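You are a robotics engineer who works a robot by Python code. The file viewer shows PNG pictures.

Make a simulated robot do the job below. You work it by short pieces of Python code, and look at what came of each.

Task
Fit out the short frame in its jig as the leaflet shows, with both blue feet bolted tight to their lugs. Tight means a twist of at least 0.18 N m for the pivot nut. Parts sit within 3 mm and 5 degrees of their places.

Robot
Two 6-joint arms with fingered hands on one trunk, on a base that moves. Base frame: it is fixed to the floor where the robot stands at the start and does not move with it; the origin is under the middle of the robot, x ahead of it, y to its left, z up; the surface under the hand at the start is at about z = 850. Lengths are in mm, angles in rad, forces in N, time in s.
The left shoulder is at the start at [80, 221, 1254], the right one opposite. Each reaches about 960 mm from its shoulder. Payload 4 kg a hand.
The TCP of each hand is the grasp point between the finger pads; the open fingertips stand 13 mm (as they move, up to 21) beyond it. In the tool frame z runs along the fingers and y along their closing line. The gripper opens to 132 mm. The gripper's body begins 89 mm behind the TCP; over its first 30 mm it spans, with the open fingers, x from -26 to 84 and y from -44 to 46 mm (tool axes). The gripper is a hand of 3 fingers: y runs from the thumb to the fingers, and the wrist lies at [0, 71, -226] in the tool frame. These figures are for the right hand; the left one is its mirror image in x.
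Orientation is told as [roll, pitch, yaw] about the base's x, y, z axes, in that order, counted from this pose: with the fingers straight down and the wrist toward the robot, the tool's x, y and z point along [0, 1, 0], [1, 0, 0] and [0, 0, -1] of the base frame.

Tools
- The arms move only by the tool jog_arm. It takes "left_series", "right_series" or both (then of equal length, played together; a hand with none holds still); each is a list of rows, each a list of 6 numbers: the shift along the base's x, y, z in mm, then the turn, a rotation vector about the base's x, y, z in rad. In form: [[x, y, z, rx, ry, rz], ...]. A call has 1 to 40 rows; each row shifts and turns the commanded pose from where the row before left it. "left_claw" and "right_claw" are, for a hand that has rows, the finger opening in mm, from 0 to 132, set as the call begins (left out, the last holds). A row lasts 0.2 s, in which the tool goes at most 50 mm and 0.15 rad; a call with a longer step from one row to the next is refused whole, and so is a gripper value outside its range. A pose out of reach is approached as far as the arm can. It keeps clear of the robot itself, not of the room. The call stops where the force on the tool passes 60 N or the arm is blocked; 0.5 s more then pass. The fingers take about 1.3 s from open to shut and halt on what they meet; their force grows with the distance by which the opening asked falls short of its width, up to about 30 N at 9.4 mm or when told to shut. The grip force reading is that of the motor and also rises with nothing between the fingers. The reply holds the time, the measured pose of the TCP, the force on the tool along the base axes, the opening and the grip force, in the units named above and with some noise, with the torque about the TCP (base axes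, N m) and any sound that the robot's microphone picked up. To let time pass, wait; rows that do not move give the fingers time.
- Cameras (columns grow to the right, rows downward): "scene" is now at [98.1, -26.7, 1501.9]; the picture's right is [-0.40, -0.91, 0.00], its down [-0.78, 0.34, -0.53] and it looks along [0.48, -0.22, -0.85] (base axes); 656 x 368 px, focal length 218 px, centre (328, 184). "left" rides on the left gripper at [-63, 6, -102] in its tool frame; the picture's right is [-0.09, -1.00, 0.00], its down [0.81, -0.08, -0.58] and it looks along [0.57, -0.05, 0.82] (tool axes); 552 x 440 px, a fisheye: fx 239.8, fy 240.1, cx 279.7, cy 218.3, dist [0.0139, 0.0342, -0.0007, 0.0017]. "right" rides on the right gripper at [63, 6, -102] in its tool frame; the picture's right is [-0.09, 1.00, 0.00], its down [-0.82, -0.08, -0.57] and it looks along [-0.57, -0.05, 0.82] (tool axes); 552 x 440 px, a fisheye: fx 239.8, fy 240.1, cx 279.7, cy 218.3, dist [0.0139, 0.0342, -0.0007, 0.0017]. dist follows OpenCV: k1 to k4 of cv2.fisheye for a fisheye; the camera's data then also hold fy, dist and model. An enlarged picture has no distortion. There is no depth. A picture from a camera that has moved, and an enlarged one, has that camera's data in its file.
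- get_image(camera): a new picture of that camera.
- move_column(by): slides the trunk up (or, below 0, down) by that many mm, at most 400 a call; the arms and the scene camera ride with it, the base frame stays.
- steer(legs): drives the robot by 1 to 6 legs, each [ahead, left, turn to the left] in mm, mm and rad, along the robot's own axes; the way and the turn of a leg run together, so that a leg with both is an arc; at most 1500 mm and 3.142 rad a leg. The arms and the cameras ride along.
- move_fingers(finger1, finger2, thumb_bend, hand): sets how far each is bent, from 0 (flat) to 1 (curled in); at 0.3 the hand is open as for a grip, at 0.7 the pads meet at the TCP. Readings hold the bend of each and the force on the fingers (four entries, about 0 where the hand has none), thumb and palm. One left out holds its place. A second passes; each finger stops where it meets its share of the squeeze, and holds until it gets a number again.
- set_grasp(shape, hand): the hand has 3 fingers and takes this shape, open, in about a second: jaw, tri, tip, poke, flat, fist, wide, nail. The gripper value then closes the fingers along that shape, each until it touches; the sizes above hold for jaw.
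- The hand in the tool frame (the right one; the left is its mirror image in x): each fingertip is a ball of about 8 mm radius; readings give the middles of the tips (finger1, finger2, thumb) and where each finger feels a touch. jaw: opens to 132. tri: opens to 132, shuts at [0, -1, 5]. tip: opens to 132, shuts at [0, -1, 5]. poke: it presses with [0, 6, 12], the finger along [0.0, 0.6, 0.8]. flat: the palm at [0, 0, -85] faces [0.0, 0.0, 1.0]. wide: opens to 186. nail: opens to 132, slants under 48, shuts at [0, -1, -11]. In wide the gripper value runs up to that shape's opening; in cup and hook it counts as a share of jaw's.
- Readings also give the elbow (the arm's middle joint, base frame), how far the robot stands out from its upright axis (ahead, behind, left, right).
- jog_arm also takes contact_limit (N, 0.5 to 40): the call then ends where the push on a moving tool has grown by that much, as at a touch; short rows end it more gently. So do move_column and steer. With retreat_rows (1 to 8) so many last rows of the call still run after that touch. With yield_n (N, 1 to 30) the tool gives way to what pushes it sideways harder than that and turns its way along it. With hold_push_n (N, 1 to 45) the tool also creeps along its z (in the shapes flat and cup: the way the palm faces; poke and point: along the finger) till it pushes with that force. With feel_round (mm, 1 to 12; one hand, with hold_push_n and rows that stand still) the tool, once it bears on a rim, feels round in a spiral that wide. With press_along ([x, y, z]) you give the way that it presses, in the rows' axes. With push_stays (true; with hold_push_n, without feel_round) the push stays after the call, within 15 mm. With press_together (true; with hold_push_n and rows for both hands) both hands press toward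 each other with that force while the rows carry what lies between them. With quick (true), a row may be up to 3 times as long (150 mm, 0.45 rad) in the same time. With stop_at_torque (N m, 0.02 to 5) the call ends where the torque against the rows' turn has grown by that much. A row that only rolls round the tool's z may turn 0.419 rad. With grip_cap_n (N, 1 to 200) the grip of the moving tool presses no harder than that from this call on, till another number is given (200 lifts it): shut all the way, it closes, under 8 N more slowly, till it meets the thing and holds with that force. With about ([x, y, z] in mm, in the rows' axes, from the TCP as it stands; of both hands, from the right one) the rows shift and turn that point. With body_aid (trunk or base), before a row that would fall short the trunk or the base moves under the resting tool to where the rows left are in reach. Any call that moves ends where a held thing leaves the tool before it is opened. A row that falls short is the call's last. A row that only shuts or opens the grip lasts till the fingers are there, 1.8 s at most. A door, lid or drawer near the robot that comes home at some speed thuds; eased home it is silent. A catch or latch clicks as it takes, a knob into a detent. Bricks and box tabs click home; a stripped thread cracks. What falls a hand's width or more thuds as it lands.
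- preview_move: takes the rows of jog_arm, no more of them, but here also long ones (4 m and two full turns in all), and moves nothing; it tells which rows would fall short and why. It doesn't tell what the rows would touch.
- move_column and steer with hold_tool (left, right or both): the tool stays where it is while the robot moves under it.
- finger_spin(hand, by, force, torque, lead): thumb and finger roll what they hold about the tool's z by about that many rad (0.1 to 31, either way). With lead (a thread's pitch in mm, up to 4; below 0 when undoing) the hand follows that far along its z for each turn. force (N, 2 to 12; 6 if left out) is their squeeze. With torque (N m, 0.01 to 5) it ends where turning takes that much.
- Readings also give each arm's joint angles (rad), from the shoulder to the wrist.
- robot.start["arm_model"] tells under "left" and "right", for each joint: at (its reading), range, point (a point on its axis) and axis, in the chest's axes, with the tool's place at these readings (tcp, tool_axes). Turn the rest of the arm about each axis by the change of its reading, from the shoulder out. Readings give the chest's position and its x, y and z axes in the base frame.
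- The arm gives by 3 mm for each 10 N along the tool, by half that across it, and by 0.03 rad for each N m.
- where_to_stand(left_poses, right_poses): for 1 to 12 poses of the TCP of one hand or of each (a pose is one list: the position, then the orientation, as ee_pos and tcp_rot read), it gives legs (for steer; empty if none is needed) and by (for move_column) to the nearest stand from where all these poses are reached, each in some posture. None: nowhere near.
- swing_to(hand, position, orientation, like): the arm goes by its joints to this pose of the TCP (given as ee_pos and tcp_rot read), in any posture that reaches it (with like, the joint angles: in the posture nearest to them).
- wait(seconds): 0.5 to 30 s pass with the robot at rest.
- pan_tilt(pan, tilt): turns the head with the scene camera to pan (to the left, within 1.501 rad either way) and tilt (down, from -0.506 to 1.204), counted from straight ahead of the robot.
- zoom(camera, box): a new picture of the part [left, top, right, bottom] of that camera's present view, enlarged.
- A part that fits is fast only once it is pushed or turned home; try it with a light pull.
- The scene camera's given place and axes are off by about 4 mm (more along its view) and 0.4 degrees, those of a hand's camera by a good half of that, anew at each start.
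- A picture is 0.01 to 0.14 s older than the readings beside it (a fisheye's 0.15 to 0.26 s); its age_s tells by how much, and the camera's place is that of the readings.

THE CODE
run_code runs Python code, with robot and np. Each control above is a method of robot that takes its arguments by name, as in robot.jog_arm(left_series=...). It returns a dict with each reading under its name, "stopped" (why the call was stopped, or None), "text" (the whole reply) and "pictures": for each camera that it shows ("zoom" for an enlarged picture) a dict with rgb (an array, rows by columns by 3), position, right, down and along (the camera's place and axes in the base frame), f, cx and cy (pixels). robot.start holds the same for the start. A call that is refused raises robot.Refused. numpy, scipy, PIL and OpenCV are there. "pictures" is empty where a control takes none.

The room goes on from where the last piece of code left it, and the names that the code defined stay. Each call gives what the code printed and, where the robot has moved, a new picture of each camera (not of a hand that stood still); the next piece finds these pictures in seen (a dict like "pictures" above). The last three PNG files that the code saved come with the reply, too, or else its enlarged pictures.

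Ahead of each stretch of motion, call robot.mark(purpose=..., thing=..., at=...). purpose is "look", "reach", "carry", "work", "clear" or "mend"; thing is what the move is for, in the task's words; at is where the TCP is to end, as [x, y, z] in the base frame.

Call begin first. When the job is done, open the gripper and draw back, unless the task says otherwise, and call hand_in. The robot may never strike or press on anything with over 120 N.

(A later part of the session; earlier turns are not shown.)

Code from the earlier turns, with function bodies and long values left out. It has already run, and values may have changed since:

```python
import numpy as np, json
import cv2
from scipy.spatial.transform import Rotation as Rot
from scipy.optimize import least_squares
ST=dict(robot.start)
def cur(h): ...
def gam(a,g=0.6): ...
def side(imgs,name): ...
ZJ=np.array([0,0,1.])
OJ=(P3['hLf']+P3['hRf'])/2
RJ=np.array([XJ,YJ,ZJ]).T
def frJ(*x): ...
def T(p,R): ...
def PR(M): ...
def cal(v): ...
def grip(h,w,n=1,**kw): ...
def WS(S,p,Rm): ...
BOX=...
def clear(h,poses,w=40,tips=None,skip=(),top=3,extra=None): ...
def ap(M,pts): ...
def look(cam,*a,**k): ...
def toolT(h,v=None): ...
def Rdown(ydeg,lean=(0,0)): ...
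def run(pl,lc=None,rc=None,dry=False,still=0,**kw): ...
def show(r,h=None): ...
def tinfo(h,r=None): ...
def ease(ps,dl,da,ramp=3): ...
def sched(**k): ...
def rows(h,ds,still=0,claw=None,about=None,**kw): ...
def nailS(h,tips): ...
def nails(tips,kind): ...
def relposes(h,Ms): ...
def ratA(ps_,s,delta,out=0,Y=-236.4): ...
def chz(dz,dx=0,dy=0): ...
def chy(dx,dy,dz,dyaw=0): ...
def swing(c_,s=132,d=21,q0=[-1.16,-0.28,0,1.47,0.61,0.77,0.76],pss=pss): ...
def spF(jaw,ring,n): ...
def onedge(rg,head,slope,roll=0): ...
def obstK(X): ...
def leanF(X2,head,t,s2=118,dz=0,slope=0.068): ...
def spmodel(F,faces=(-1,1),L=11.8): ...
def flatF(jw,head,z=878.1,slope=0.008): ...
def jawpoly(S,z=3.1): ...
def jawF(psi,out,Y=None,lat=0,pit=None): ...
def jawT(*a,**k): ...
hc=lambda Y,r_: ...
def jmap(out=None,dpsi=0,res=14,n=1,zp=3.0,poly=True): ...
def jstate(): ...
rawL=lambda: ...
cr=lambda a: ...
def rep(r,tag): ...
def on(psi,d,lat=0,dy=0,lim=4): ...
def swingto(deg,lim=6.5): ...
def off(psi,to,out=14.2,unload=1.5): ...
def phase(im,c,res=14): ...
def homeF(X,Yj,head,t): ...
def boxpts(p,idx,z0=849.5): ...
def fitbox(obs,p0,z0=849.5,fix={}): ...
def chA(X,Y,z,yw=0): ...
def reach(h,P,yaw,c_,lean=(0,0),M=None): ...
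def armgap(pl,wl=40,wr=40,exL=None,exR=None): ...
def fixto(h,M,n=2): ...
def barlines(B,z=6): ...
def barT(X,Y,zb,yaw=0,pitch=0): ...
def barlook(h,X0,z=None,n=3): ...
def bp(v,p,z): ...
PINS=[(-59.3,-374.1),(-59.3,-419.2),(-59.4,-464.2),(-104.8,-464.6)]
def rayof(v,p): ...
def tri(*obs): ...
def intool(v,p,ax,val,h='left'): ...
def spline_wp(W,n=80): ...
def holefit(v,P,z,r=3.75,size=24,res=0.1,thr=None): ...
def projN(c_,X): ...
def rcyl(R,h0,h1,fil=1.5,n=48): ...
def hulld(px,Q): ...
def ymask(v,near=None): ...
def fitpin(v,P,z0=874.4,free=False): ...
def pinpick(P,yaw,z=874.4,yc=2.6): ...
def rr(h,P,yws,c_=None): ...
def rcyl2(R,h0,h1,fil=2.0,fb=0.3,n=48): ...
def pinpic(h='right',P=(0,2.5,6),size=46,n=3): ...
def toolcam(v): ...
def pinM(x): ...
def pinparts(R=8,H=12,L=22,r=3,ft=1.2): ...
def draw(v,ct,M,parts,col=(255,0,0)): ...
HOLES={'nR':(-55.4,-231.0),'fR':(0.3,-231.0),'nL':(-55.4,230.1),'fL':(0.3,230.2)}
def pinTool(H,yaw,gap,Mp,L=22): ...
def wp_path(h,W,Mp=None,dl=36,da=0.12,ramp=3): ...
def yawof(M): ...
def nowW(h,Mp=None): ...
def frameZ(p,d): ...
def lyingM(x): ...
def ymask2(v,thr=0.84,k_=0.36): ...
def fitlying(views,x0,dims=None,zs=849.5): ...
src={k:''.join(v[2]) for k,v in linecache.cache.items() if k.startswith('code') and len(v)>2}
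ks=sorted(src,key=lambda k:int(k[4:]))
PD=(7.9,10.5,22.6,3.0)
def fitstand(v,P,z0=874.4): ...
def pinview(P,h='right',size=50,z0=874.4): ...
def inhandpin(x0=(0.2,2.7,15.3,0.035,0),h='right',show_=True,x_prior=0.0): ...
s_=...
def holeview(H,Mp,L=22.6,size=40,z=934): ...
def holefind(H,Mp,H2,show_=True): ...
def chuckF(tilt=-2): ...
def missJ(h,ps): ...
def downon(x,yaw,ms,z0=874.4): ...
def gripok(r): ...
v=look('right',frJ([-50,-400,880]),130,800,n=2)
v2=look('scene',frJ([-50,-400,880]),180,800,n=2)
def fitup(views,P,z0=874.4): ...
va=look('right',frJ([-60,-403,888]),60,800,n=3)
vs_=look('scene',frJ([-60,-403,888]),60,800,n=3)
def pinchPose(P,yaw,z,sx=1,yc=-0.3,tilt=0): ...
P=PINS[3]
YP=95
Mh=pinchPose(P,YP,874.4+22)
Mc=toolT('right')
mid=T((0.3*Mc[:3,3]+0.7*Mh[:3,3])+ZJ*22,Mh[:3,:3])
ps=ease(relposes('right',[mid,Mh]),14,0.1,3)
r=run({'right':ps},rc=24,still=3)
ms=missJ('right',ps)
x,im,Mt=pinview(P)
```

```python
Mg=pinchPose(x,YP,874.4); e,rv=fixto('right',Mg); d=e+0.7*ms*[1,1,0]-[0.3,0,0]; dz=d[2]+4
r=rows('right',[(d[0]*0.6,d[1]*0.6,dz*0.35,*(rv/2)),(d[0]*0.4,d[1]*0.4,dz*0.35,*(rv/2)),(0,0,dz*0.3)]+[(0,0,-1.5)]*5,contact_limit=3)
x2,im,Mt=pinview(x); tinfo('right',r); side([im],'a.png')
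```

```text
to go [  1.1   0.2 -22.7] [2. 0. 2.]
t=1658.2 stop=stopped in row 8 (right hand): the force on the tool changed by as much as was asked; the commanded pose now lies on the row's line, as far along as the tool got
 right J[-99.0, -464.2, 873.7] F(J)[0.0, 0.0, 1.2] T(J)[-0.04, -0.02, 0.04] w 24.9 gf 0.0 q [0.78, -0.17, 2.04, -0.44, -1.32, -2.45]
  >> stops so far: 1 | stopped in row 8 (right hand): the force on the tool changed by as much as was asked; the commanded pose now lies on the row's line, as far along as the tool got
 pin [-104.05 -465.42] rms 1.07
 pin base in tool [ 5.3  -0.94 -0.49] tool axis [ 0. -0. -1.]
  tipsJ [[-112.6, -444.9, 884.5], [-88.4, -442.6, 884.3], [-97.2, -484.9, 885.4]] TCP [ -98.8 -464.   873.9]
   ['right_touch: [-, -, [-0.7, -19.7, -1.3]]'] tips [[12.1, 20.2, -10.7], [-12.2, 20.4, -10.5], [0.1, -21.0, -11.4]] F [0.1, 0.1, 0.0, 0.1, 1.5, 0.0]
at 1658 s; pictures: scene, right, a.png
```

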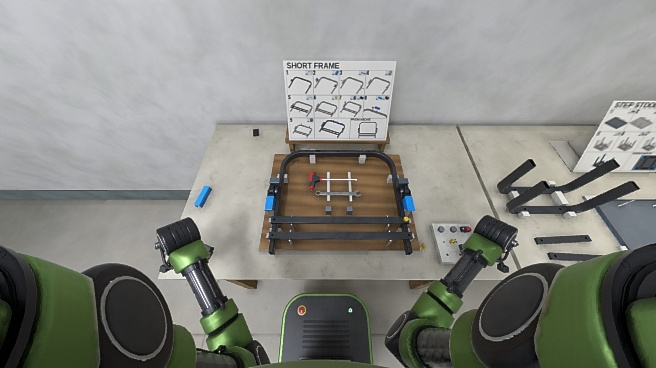

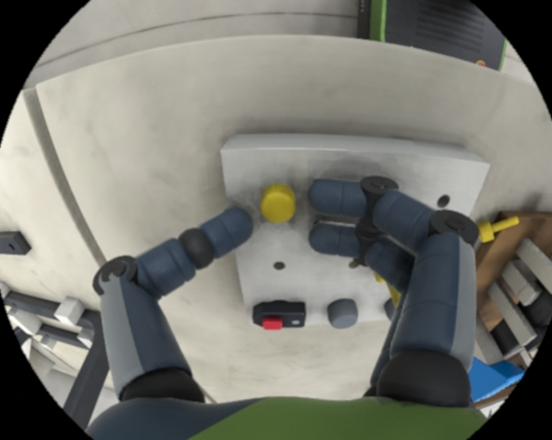

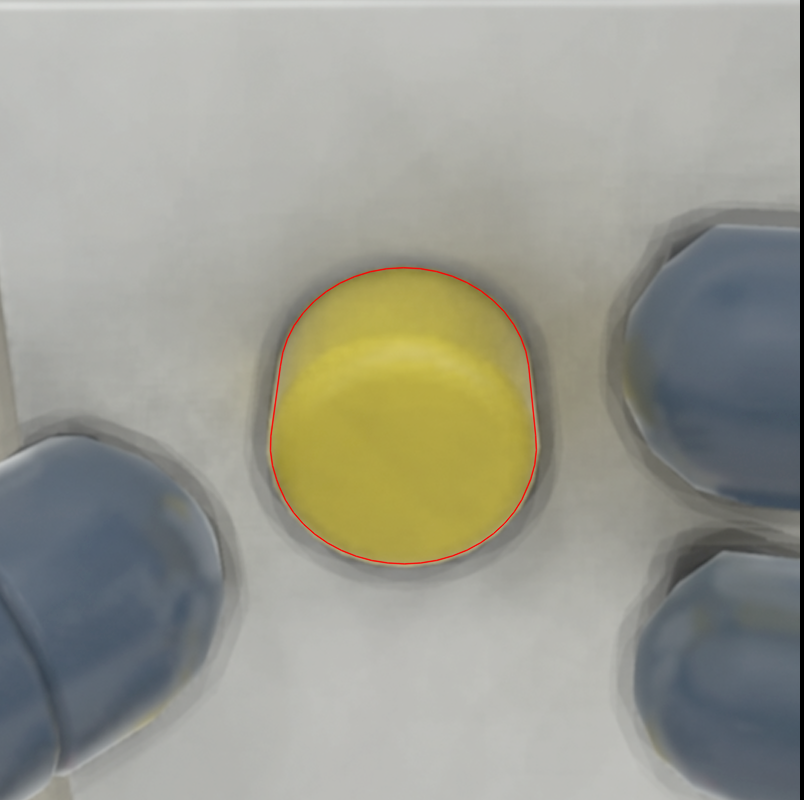

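```python
r=grip('right',0,3,grip_cap_n=6,hold_push_n=3); tinfo('right',r)
v=look('right',ap(toolT('right'),[[5,0,-3]])[0],50,800,n=2)
ff=r['right_finger forces']
if ff[0]>1.5 and ff[4]>1.5:
    robot.mark(purpose="carry", thing="yellow pin", at=frJ([0,230,934]).tolist())
    r=rows('right',[(0,0,2),(0,0,5),(0,0,5)],still=5); tinfo('right',r); print(r.get('right_mean force'))
v2=look('right',ap(toolT('right'),[[5,0,-3]])[0],50,800,n=2); side([gam(v['rgb'],0.7),gam(v2['rgb'],0.7)],'a.png')
```

```text
t=1660.3 stop=None
 right J[-98.9, -464.2, 871.7] F(J)[-1.0, 0.1, 2.9] T(J)[-0.0, 0.02, -0.02] w 7.6 gf 6.3 q [0.79, -0.17, 2.03, -0.44, -1.32, -2.45]
  >> stops so far: 1
  tips [[12.0, 14.1, -11.3], [-11.8, 5.9, -12.9], [0.1, -11.6, -13.1]] forces [4.0, 0.0, 0.0, 0.0, 4.8, 0.0]
  tipsJ [[-111.8, -451.2, 883.5], [-87.4, -457.4, 885.1], [-97.8, -475.8, 885.4]] TCP [ -98.7 -464.3  872.2]
   ['right_touch: [[8.2, 7.7, -8.7], -, [2.2, -6.7, -11.1]]'] tips [[12.0, 14.1, -11.3], [-11.8, 5.9, -12.9], [0.1, -11.6, -13.1]] F [4.0, 0.0, 0.0, 0.0, 4.8, 0.0]
t=1661.9 stop=None
 right J[-97.1, -464.5, 884.5] F(J)[0.2, -0.8, 1.1] T(J)[-0.03, 0.02, -0.01] w 7.5 gf 6.5 q [0.78, -0.16, 2.06, -0.44, -1.35, -2.47]
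  >> stops so far: 1
  tipsJ [[-110.4, -451.2, 895.6], [-86.0, -457.4, 897.2], [-96.3, -475.8, 897.4]] TCP [ -97.2 -464.3  884.3]
   ['right_touch: [[8.5, 8.1, -10.2], -, [3.3, -6.2, -12.5]]'] tips [[12.0, 14.1, -11.3], [-11.8, 5.9, -12.9], [0.1, -11.6, -13.1]] F [3.3, 0.1, 0.0, 0.0, 3.3, 0.0]
[-0.27, 0.07, -0.07]
at 1662 s; pictures: scene, right, a.png
```

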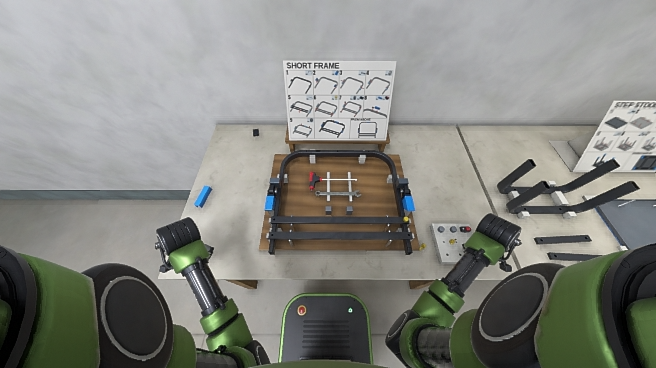

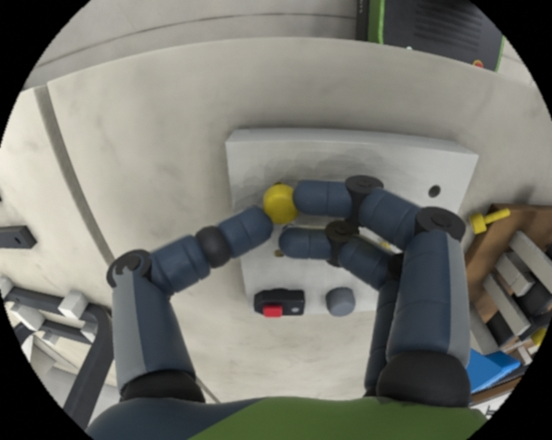

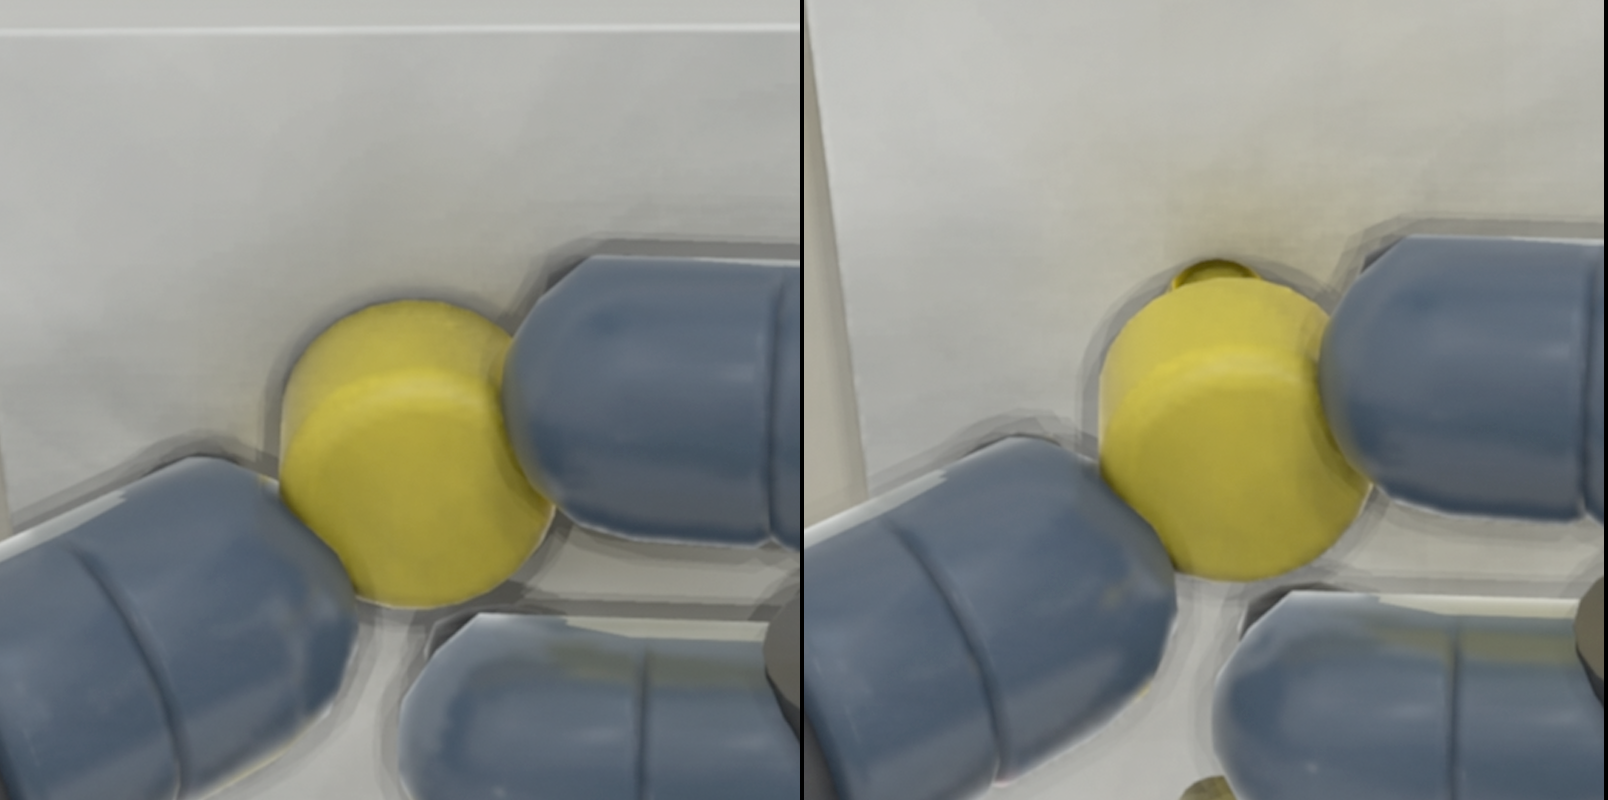

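```python
def rawzoom(h,box,n=3,out=800):
    ims=[robot.zoom(camera=h,box=box)['pictures']['zoom']['rgb'].astype(np.float32) for _ in range(n)]; im=np.mean(ims,0).astype(np.uint8); return cv2.resize(im,(out,int(out*im.shape[0]/im.shape[1])),interpolation=cv2.INTER_CUBIC)
bx=[235.,160.,330.,255.]; a0=rawzoom('right',bx)
r=show(robot.wait(seconds=3.0),'right'); tinfo('right',r)
a1=rawzoom('right',bx); side([gam(a0,0.7),np.clip(128+3*(a1.astype(int)-a0),0,255).astype(np.uint8)],'a.png')
```

```text
t=1664.9 stop=None
 right J[-97.1, -464.5, 884.5] F(J)[-0.1, -0.1, 0.4] T(J)[0.02, -0.02, 0.01] w 6.9 gf 5.9 q [0.78, -0.16, 2.06, -0.44, -1.35, -2.47]
  >> stops so far: 1
  tipsJ [[-110.4, -451.2, 895.6], [-86.0, -457.4, 897.2], [-96.4, -475.7, 896.5]] TCP [ -97.2 -464.3  884.3]
   ['right_touch: [[8.5, 8.0, -9.4], -, [3.5, -6.0, -11.6]]'] tips [[12.0, 14.1, -11.3], [-11.8, 5.9, -12.9], [0.2, -11.5, -12.2]] F [3.6, 0.1, 0.0, 0.1, 3.7, 0.0]
at 1665 s; pictures: scene, a.png
```

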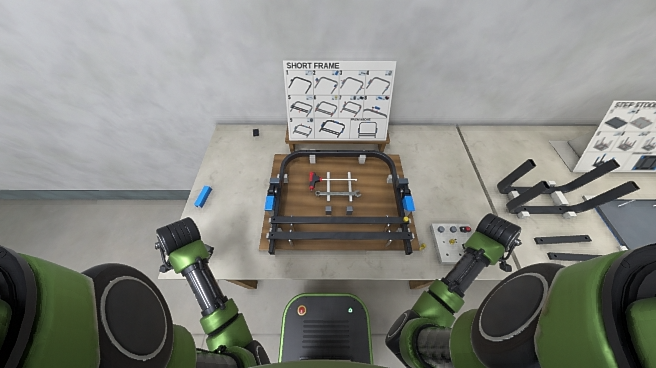

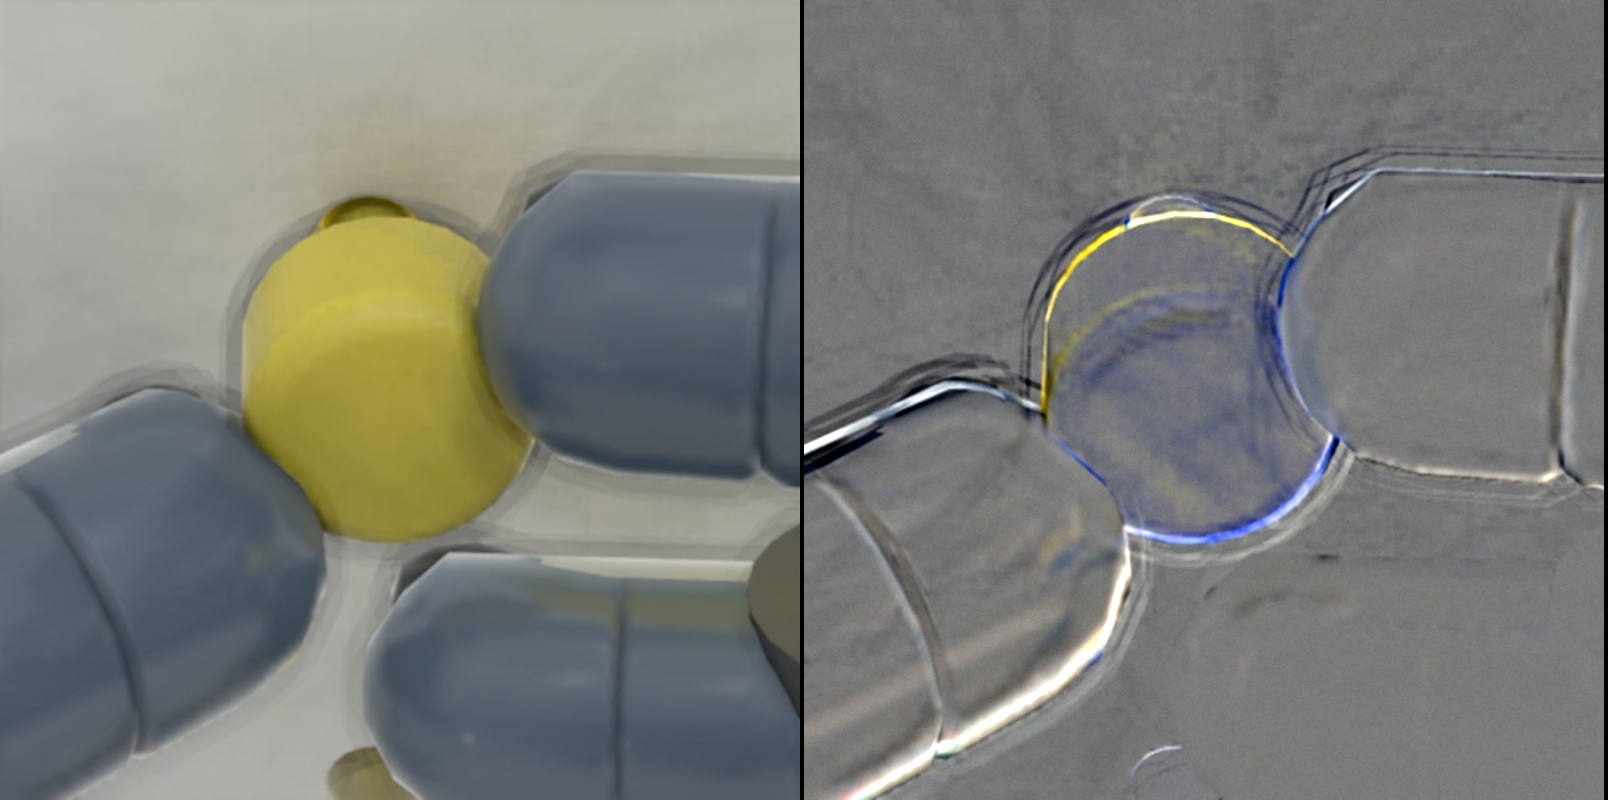

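```python
r=rows('right',[(0,0,4),(0,0,7),(0,0,7),(0,0,4)],still=3); tinfo('right',r)
s2=s_.replace("k_=0.22","k_=0.33").replace("[[0,2.5,22]]","[[x_prior,x0[1],x0[2]+7]]").replace("[[0,0,-9]]","[[0,0,-8]]")
exec(s2)
Mpin,xp,_=inhandpin((6,1,-2.5,0,0),x_prior=6.0)
```

```text
t=1666.4 stop=None
 right J[-97.6, -463.9, 903.9] F(J)[0.1, -0.6, 0.2] T(J)[0.0, -0.01, 0.01] w 6.4 gf 5.9 q [0.78, -0.14, 2.11, -0.43, -1.41, -2.5]
  >> stops so far: 1
  tipsJ [[-110.8, -451.3, 916.1], [-86.4, -457.4, 917.7], [-96.8, -475.8, 917.0]] TCP [ -97.6 -464.3  904.8]
   ['right_touch: [[7.3, 7.5, -9.1], -, [3.4, -6.2, -10.8]]'] tips [[12.0, 14.1, -11.3], [-11.8, 5.9, -12.9], [0.2, -11.5, -12.2]] F [3.7, 0.1, 0.0, 0.0, 3.7, 0.0]
 pin in hand [ 5.51  0.07 -1.61] [ 1.6 -0.4] rms 3.1 tip [ 5.3 -0.6 21. ]
at 1666 s; pictures: scene, right, a.png
```

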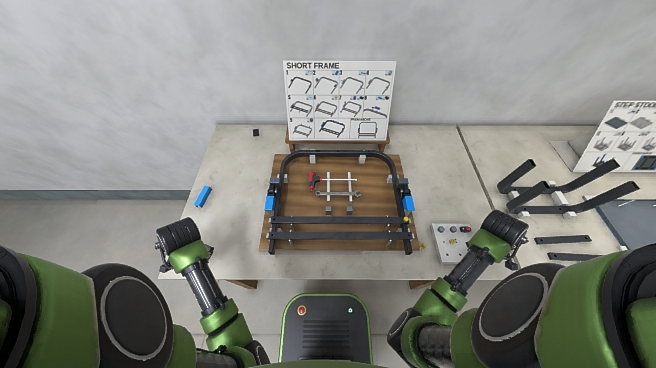

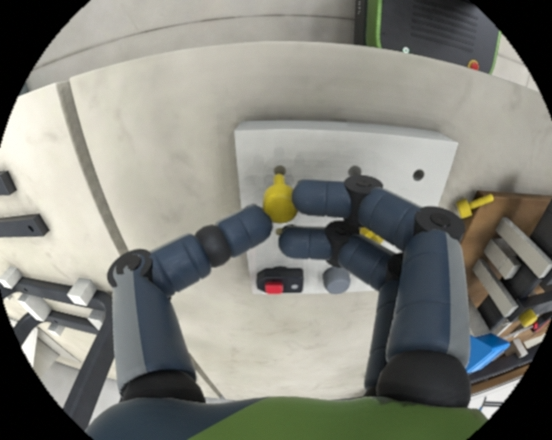

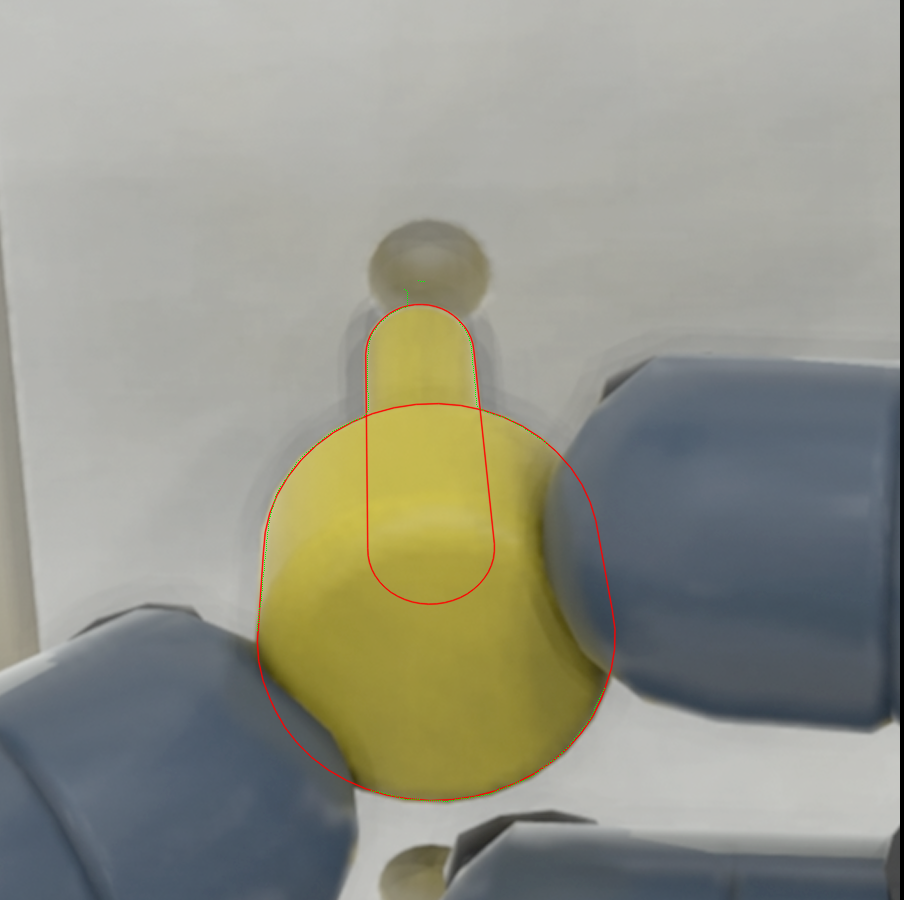

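```python
robot.mark(purpose="mend", thing="yellow pin (seat it deeper in the fingers)", at=frJ([-90,-464,890]).tolist())
r=rows('right',[(3.5,0,-3),(3.5,0,-3),(0,0,-3),(0,0,-2.5),(0,0,-2.5),(0,0,-2)],contact_limit=14); tinfo('right',r)
Mpin,xp,_=inhandpin((5.5,0,-5,0,0),x_prior=5.8)
```

```text
t=1668.0 stop=None
 right J[-90.8, -465.6, 891.0] F(J)[-0.2, 0.1, 5.0] T(J)[0.01, 0.01, -0.03] w 6.6 gf 6.1 q [0.77, -0.14, 2.06, -0.44, -1.38, -2.46]
  >> stops so far: 1
  tipsJ [[-103.9, -453.9, 903.4], [-79.2, -458.5, 904.0], [-90.3, -476.8, 903.8]] TCP [ -90.4 -465.4  891.1]
   ['right_touch: [[10.7, 8.9, -12.0], -, [2.6, -6.0, -12.3]]'] tips [[12.4, 12.6, -12.3], [-11.8, 5.9, -12.9], [0.8, -11.4, -12.6]] F [4.4, 0.0, 0.0, 0.1, 4.6, 0.0]
 pin in hand [ 5.85 -0.16 -4.05] [ 2.9 -1.5] rms 1.34 tip [ 5.3 -1.3 18.5]
at 1668 s; pictures: scene, right, a.png
```

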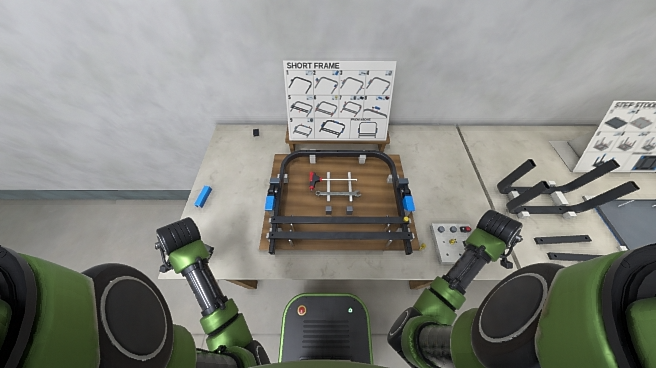

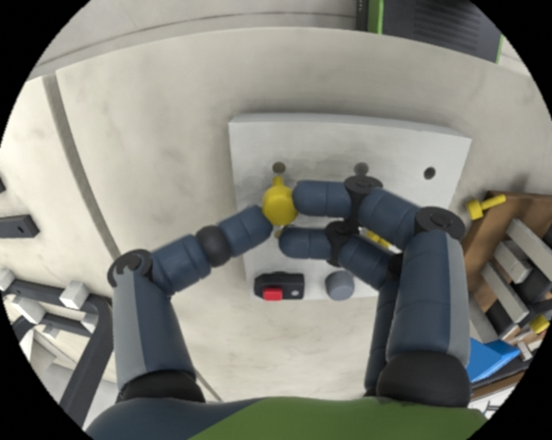

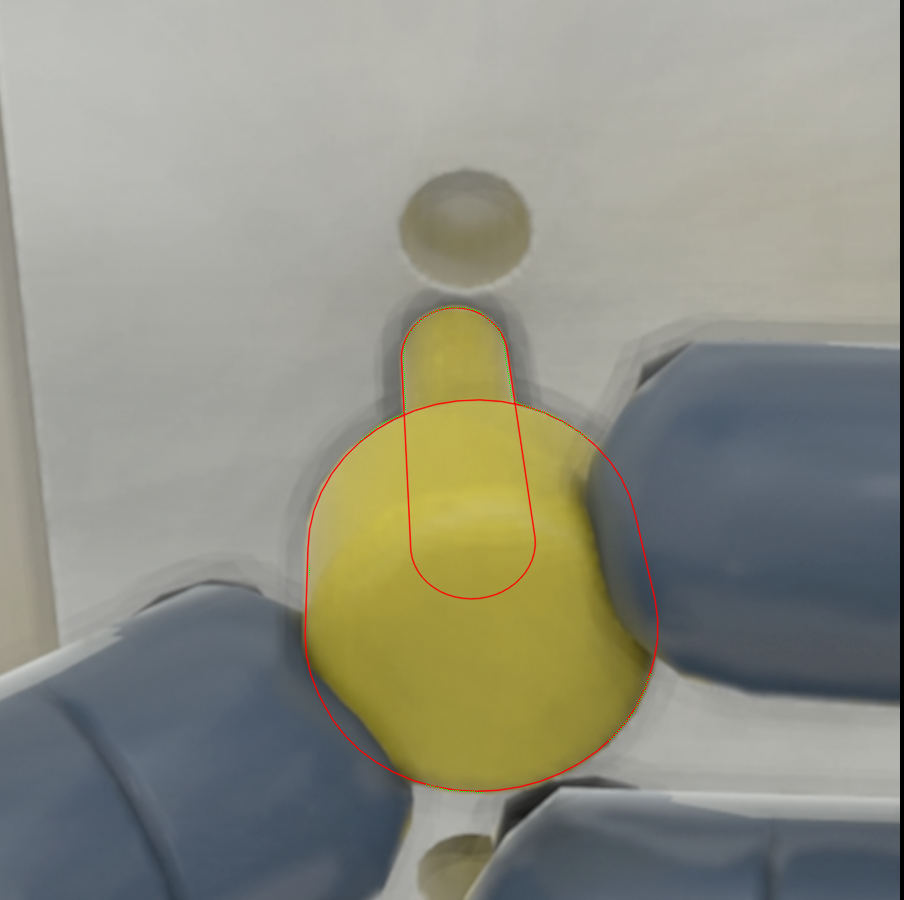

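```python
r=rows('right',[(0,0,-1.2)]*3,still=1,contact_limit=8); tinfo('right',r)
Mpin,xp,_=inhandpin((5.5,0,-6,0,0),x_prior=5.8)
```

```text
t=1669.0 stop=None
 right J[-90.6, -463.4, 890.1] F(J)[0.8, 0.2, 7.6] T(J)[-0.03, 0.04, -0.01] w 7.1 gf 5.8 q [0.77, -0.14, 2.06, -0.45, -1.37, -2.46]
  >> stops so far: 1
  tipsJ [[-104.1, -452.1, 902.4], [-79.5, -456.8, 903.0], [-90.6, -475.1, 902.8]] TCP [ -90.7 -463.7  890.1]
   ['right_touch: [[9.6, 8.0, -12.2], -, [2.9, -6.2, -11.1]]'] tips [[12.4, 12.6, -12.3], [-11.8, 5.9, -12.9], [0.8, -11.4, -12.6]] F [5.6, 0.0, 0.0, 0.1, 6.4, 0.1]
 pin in hand [ 6.32  0.09 -7.63] [ 1.9 -1. ] rms 1.92 tip [ 5.9 -0.7 14.9]
at 1669 s; pictures: scene, a.png
```

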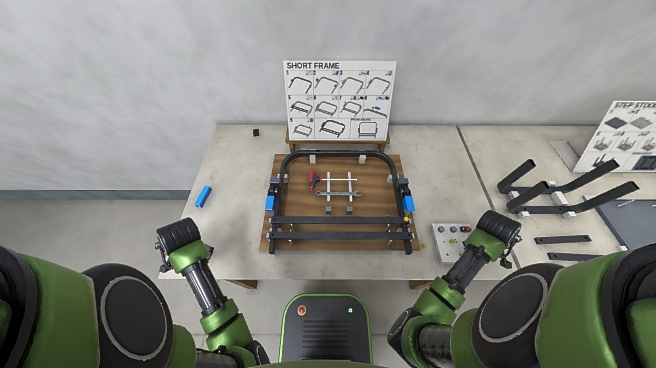

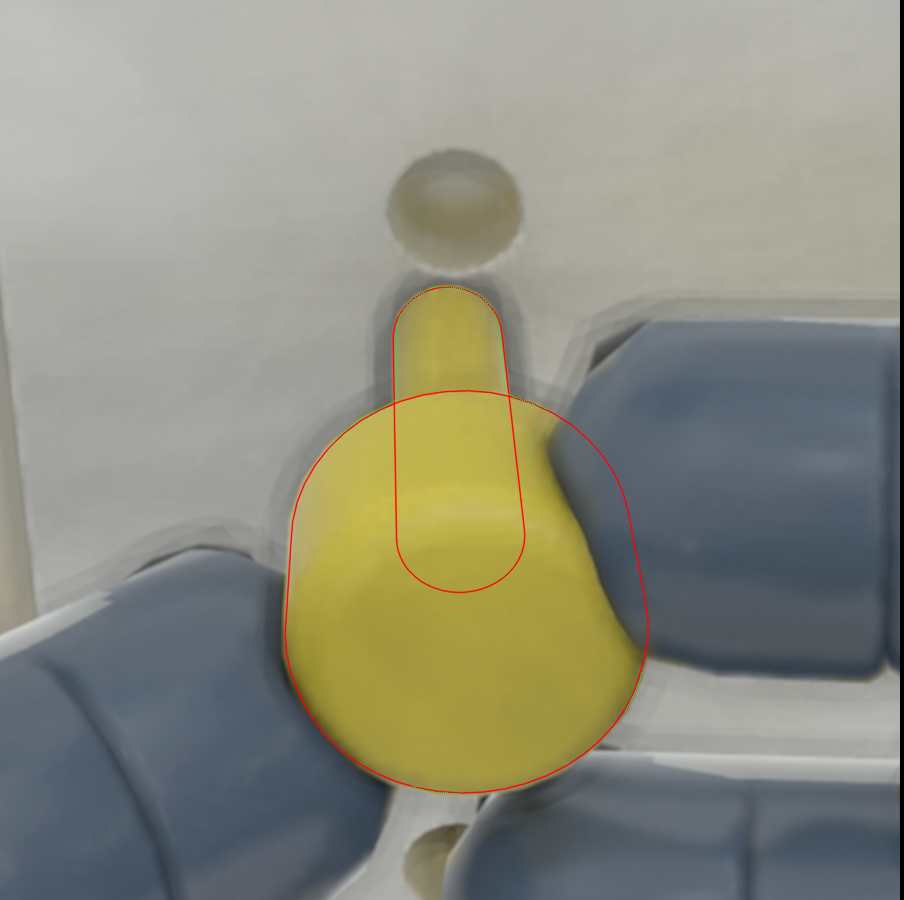

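```python
robot.mark(purpose="carry", thing="yellow pin", at=frJ([0,230,934]).tolist())
r=rows('right',[(0,0,4),(0,0,8),(0,0,10),(0,0,6)],still=3); tinfo('right',r)
Mpin,xp,_=inhandpin((5.5,0,-6,0,0),x_prior=5.9); a0=rawzoom('right',bx)
```

```text
t=1670.5 stop=None
 right J[-91.0, -463.9, 914.1] F(J)[-0.1, 0.1, 0.7] T(J)[0.01, 0.0, 0.0] w 5.5 gf 6.0 q [0.77, -0.13, 2.12, -0.44, -1.44, -2.49]
  >> stops so far: 1
  tipsJ [[-104.8, -452.0, 924.7], [-79.6, -457.2, 927.1], [-90.9, -475.4, 926.5]] TCP [ -91.1 -464.   913.9]
   ['right_touch: [[9.9, 10.0, -10.8], -, [2.4, -5.5, -11.7]]'] tips [[12.7, 13.1, -10.9], [-12.0, 5.8, -13.3], [0.8, -11.4, -12.6]] F [4.3, 0.0, 0.0, 0.0, 4.3, 0.1]
 pin in hand [ 6.02  0.47 -5.99] [ 4.5 -2.7] rms 1.38 tip [ 4.9 -1.3 16.5]
at 1671 s; pictures: scene, right, a.png
```

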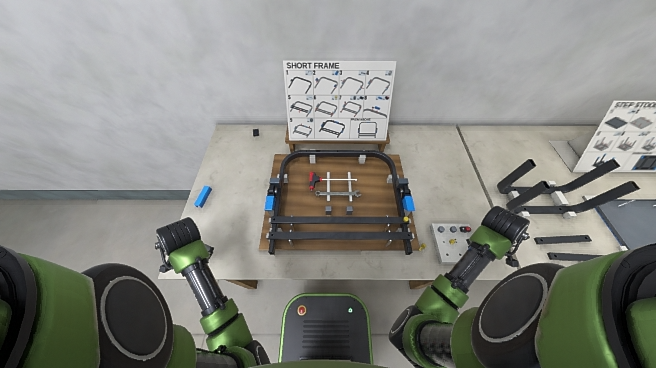

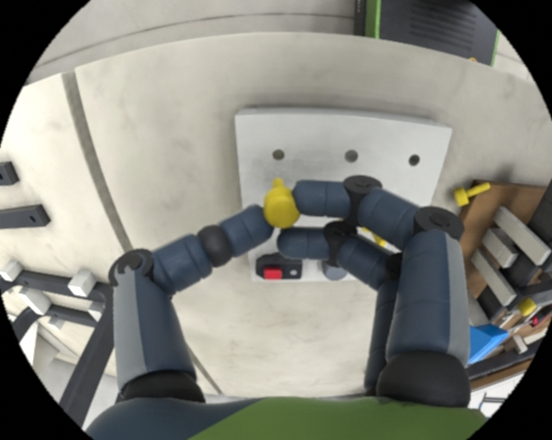

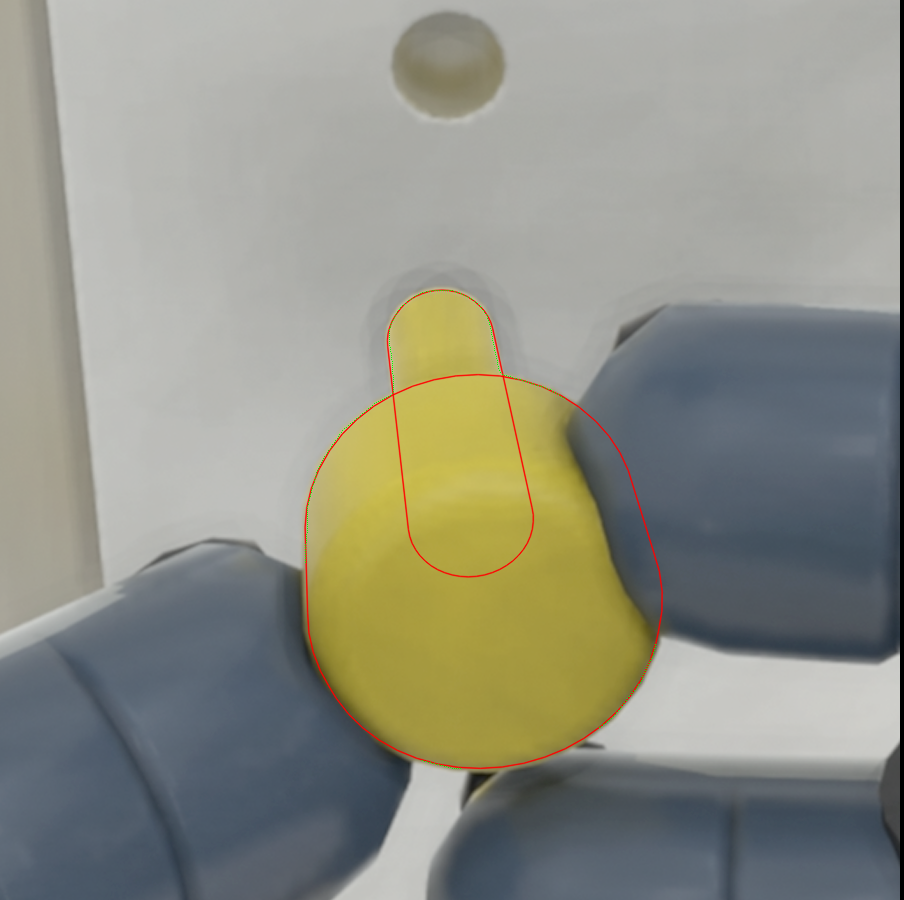

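```python
r=show(robot.wait(seconds=2.0),'right'); tinfo('right',r)
a1=rawzoom('right',bx); Mpin,xp,o=inhandpin(xp,x_prior=5.9,show_=False); side([o,np.clip(128+3*(a1.astype(int)-a0),0,255).astype(np.uint8)],'a.png')
```

```text
t=1672.5 stop=None
 right J[-91.0, -464.0, 914.0] F(J)[0.5, -0.5, -0.9] T(J)[-0.02, -0.01, 0.0] w 5.5 gf 6.0 q [0.77, -0.13, 2.12, -0.44, -1.44, -2.49]
  >> stops so far: 1
  tipsJ [[-104.8, -452.1, 924.6], [-79.6, -457.3, 927.0], [-90.9, -475.5, 926.3]] TCP [ -91.1 -464.1  913.7]
   ['right_touch: [[10.1, 9.5, -10.8], -, [2.9, -5.5, -12.4]]'] tips [[12.7, 13.1, -10.9], [-12.0, 5.8, -13.3], [0.8, -11.4, -12.6]] F [4.3, 0.0, 0.0, 0.0, 4.3, 0.0]
 pin in hand [ 6.02  0.46 -5.99] [ 4.5 -2.7] rms 1.34 tip [ 4.9 -1.3 16.5]
at 1673 s; pictures: scene, a.png
```

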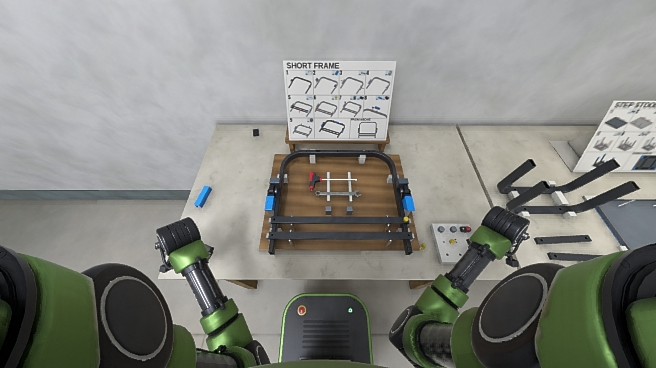

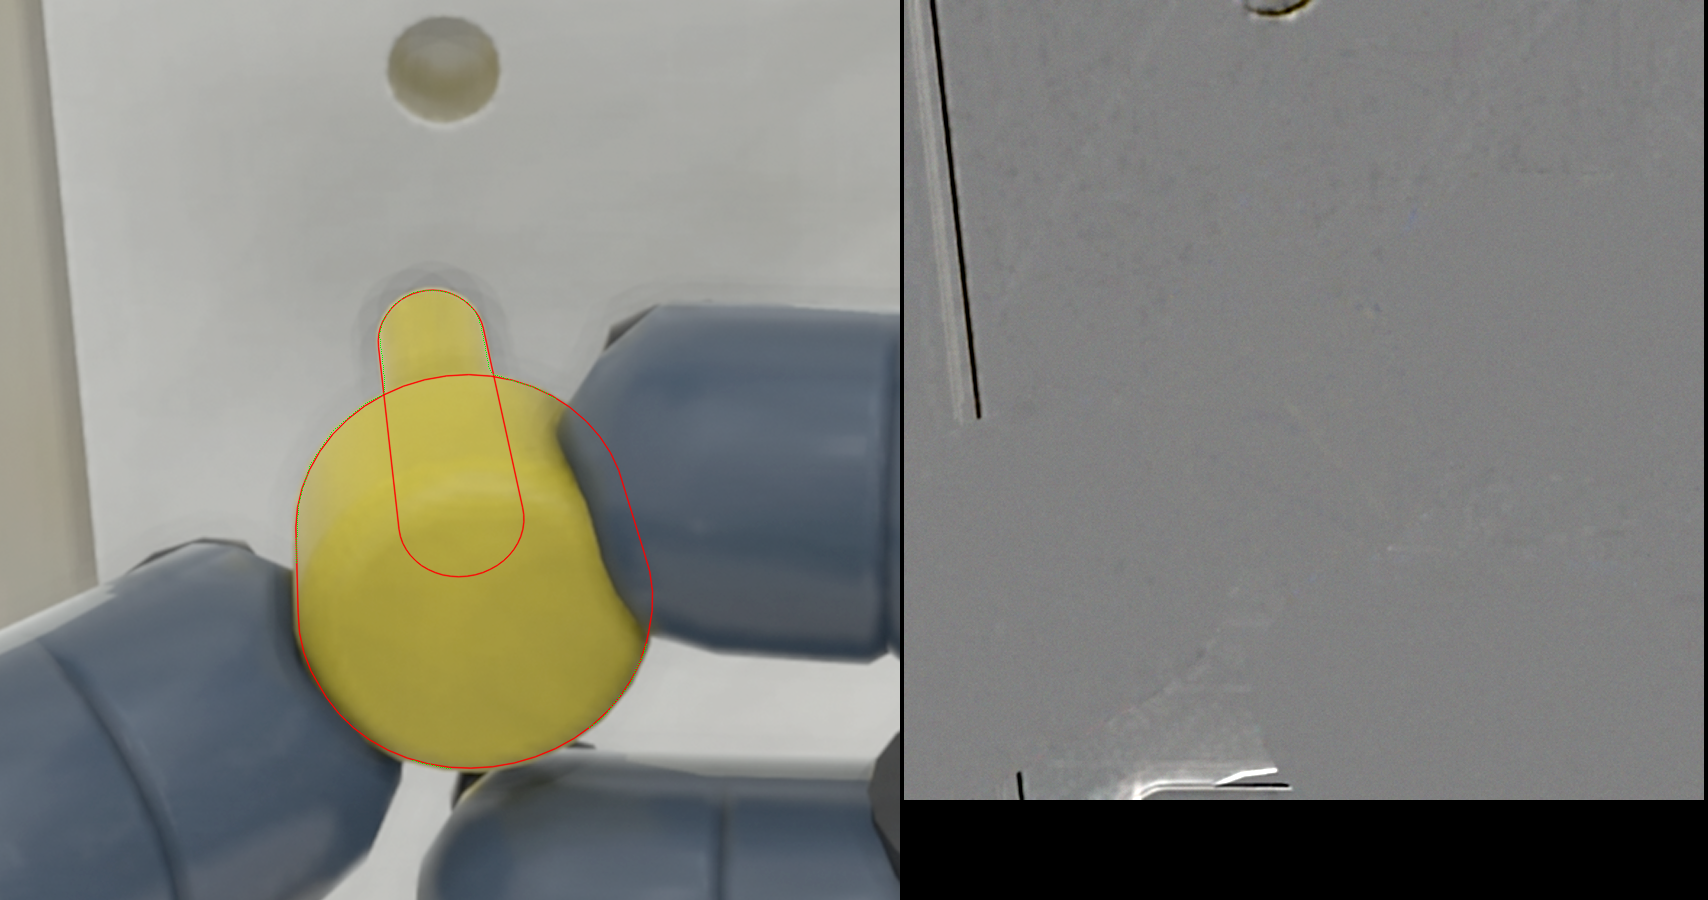

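```python
def clrN(h,poses,tips=None,extra=None,skip=(),top=4):
    tips=ST[h+'_fingertips'] if tips is None else tips; S=np.vstack([nailS(h,tips),nails(tips,'nail')]); S=S if extra is None else np.vstack([S,extra]); best={}
    for i,(p,Rm) in enumerate(poses):
        W=WS(S,p,Rm); X=(W[:,:3]-OJ)@RJ
        for n,(lo,hi) in BOX.items():
            if n in skip: continue
            d=np.linalg.norm(np.maximum(0,np.maximum(np.array(lo)-X,X-np.array(hi))),axis=1)-W[:,3]
            if n not in best or d.min()<best[n][0]: best[n]=(round(float(d.min()),1),i,int(d.argmin()))
    o=sorted(best.items(),key=lambda kv:kv[1][0])[:top]; print(' clear',h,o); return o[0][1][0]
def pinSph(Mp): return np.c_[ap(Mp,[[0,0,z] for z in(4,10,15,19.6)]),[3]*4]
BOX['plate']=([-129.6,-490,849],[10.5,-350,874.4]); BOX['bumpers']=([-27,-480,874],[-3,-361,891])
H=HOLES['fL']; H2=HOLES['nL']; W0=nowW('right',Mpin); YH=160; print(W0)
for yw in(150,160,170): clrN('right',[PR(pinTool(H,yw,-18,Mpin,22.6))],tips=[[12,19,-10.7],[-12,19,-10.7],[0,-19,-12]],skip=('bar1',))
ps=wp_path('right',[W0,[-84,-440,948,98],[-50,-330,976,116],[-12,-100,980,145],[-2,120,978,160],[0,205,970,160],[H[0],H[1],962,YH]],Mpin,dl=32,ramp=4)
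print(len(ps)); clrN('right',ps,extra=pinSph(Mpin)); pl=sched(left=([cur('left')],0),right=(ps,0)); print(min(armgap(pl,29,6))); run({'right':ps},dry=True)
```

```text
[ -97.1  -464.15  919.71   94.78]
 clear right [('stopsL', (2.3, 0, 56)), ('footL', (6.5, 0, 28)), ('tubeL', (8.1, 0, 57)), ('bar2', (15.3, 0, 3))]
 clear right [('stopsL', (2.2, 0, 56)), ('footL', (2.9, 0, 28)), ('tubeL', (8.1, 0, 57)), ('bar2', (14.5, 0, 3))]
 clear right [('footL', (-1.0, 0, 29)), ('stopsL', (2.2, 0, 56)), ('tubeL', (8.1, 0, 57)), ('bar2', (14.3, 0, 3))]
28
 clear right [('bar1', (5.5, 27, 62)), ('footL', (11.8, 27, 57)), ('stopsL', (12.9, 27, 62)), ('tubeL', (16.3, 27, 62))]
55
 right: 27 rows, ik err 0.0000, margins [0.87 0.27 0.2  2.23 0.15 0.45], end q [-0.99  0.43  0.    1.54 -0.63 -1.81 -2.02], elbow zmin 1034
every row is in reach
at 1673 s; pictures: scene
```

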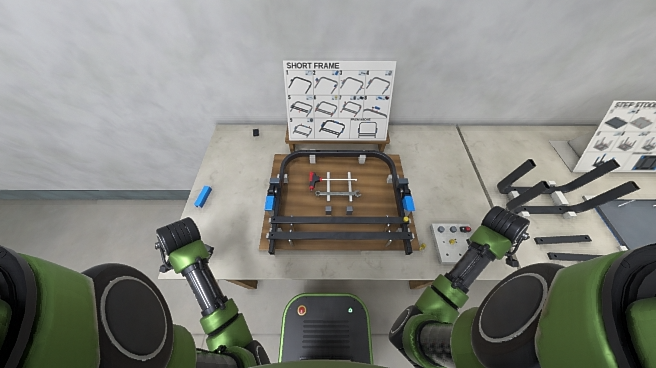

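```python
YH=150
ps=wp_path('right',[W0,[-84,-440,948,98],[-50,-330,976,116],[-12,-100,980,145],[-2,120,978,155],[0,205,970,152],[H[0],H[1],962,YH]],Mpin,dl=32,ramp=4)
r=run({'right':ps},still=3); tinfo('right',r); ms=missJ('right',ps)
v,tip=holefind(H,Mpin,H2)
```

```text
right: 27 rows, ik err 0.0000, margins [0.88 0.27 0.2  2.2  0.11 0.45], end q [-0.99  0.46  0.    1.5  -0.66 -1.89 -1.88], elbow zmin 1034
t=1679.3 stop=None
 right J[2.7, 235.6, 957.0] F(J)[-0.1, 0.9, -0.4] T(J)[-0.04, 0.0, -0.01] w 5.5 gf 5.6 q [-0.99, 0.45, 1.52, -0.66, -1.89, -1.88]
  >> stops so far: 1
  right J [  2.7 235.6 957. ]  miss(J) [-0.5  0.3  1. ] rot miss [5. 3. 2.]
  tipsJ [[-13.3, 231.0, 969.6], [5.5, 248.8, 970.2], [13.9, 229.1, 968.7]] TCP [  3.3 235.5 957.1]
   ['right_touch: [[9.0, 7.8, -10.6], -, [2.8, -5.4, -12.3]]'] tips [[12.7, 13.1, -10.9], [-12.0, 5.8, -13.3], [0.8, -11.4, -12.6]] F [4.3, 0.0, 0.0, 0.0, 4.3, 0.0]
 tip [  0.38 230.65 940.73] cam [ -22.8  183.6 1059.3] axis [-0.1  0.3]
at 1679 s; pictures: scene, right, a.png
```

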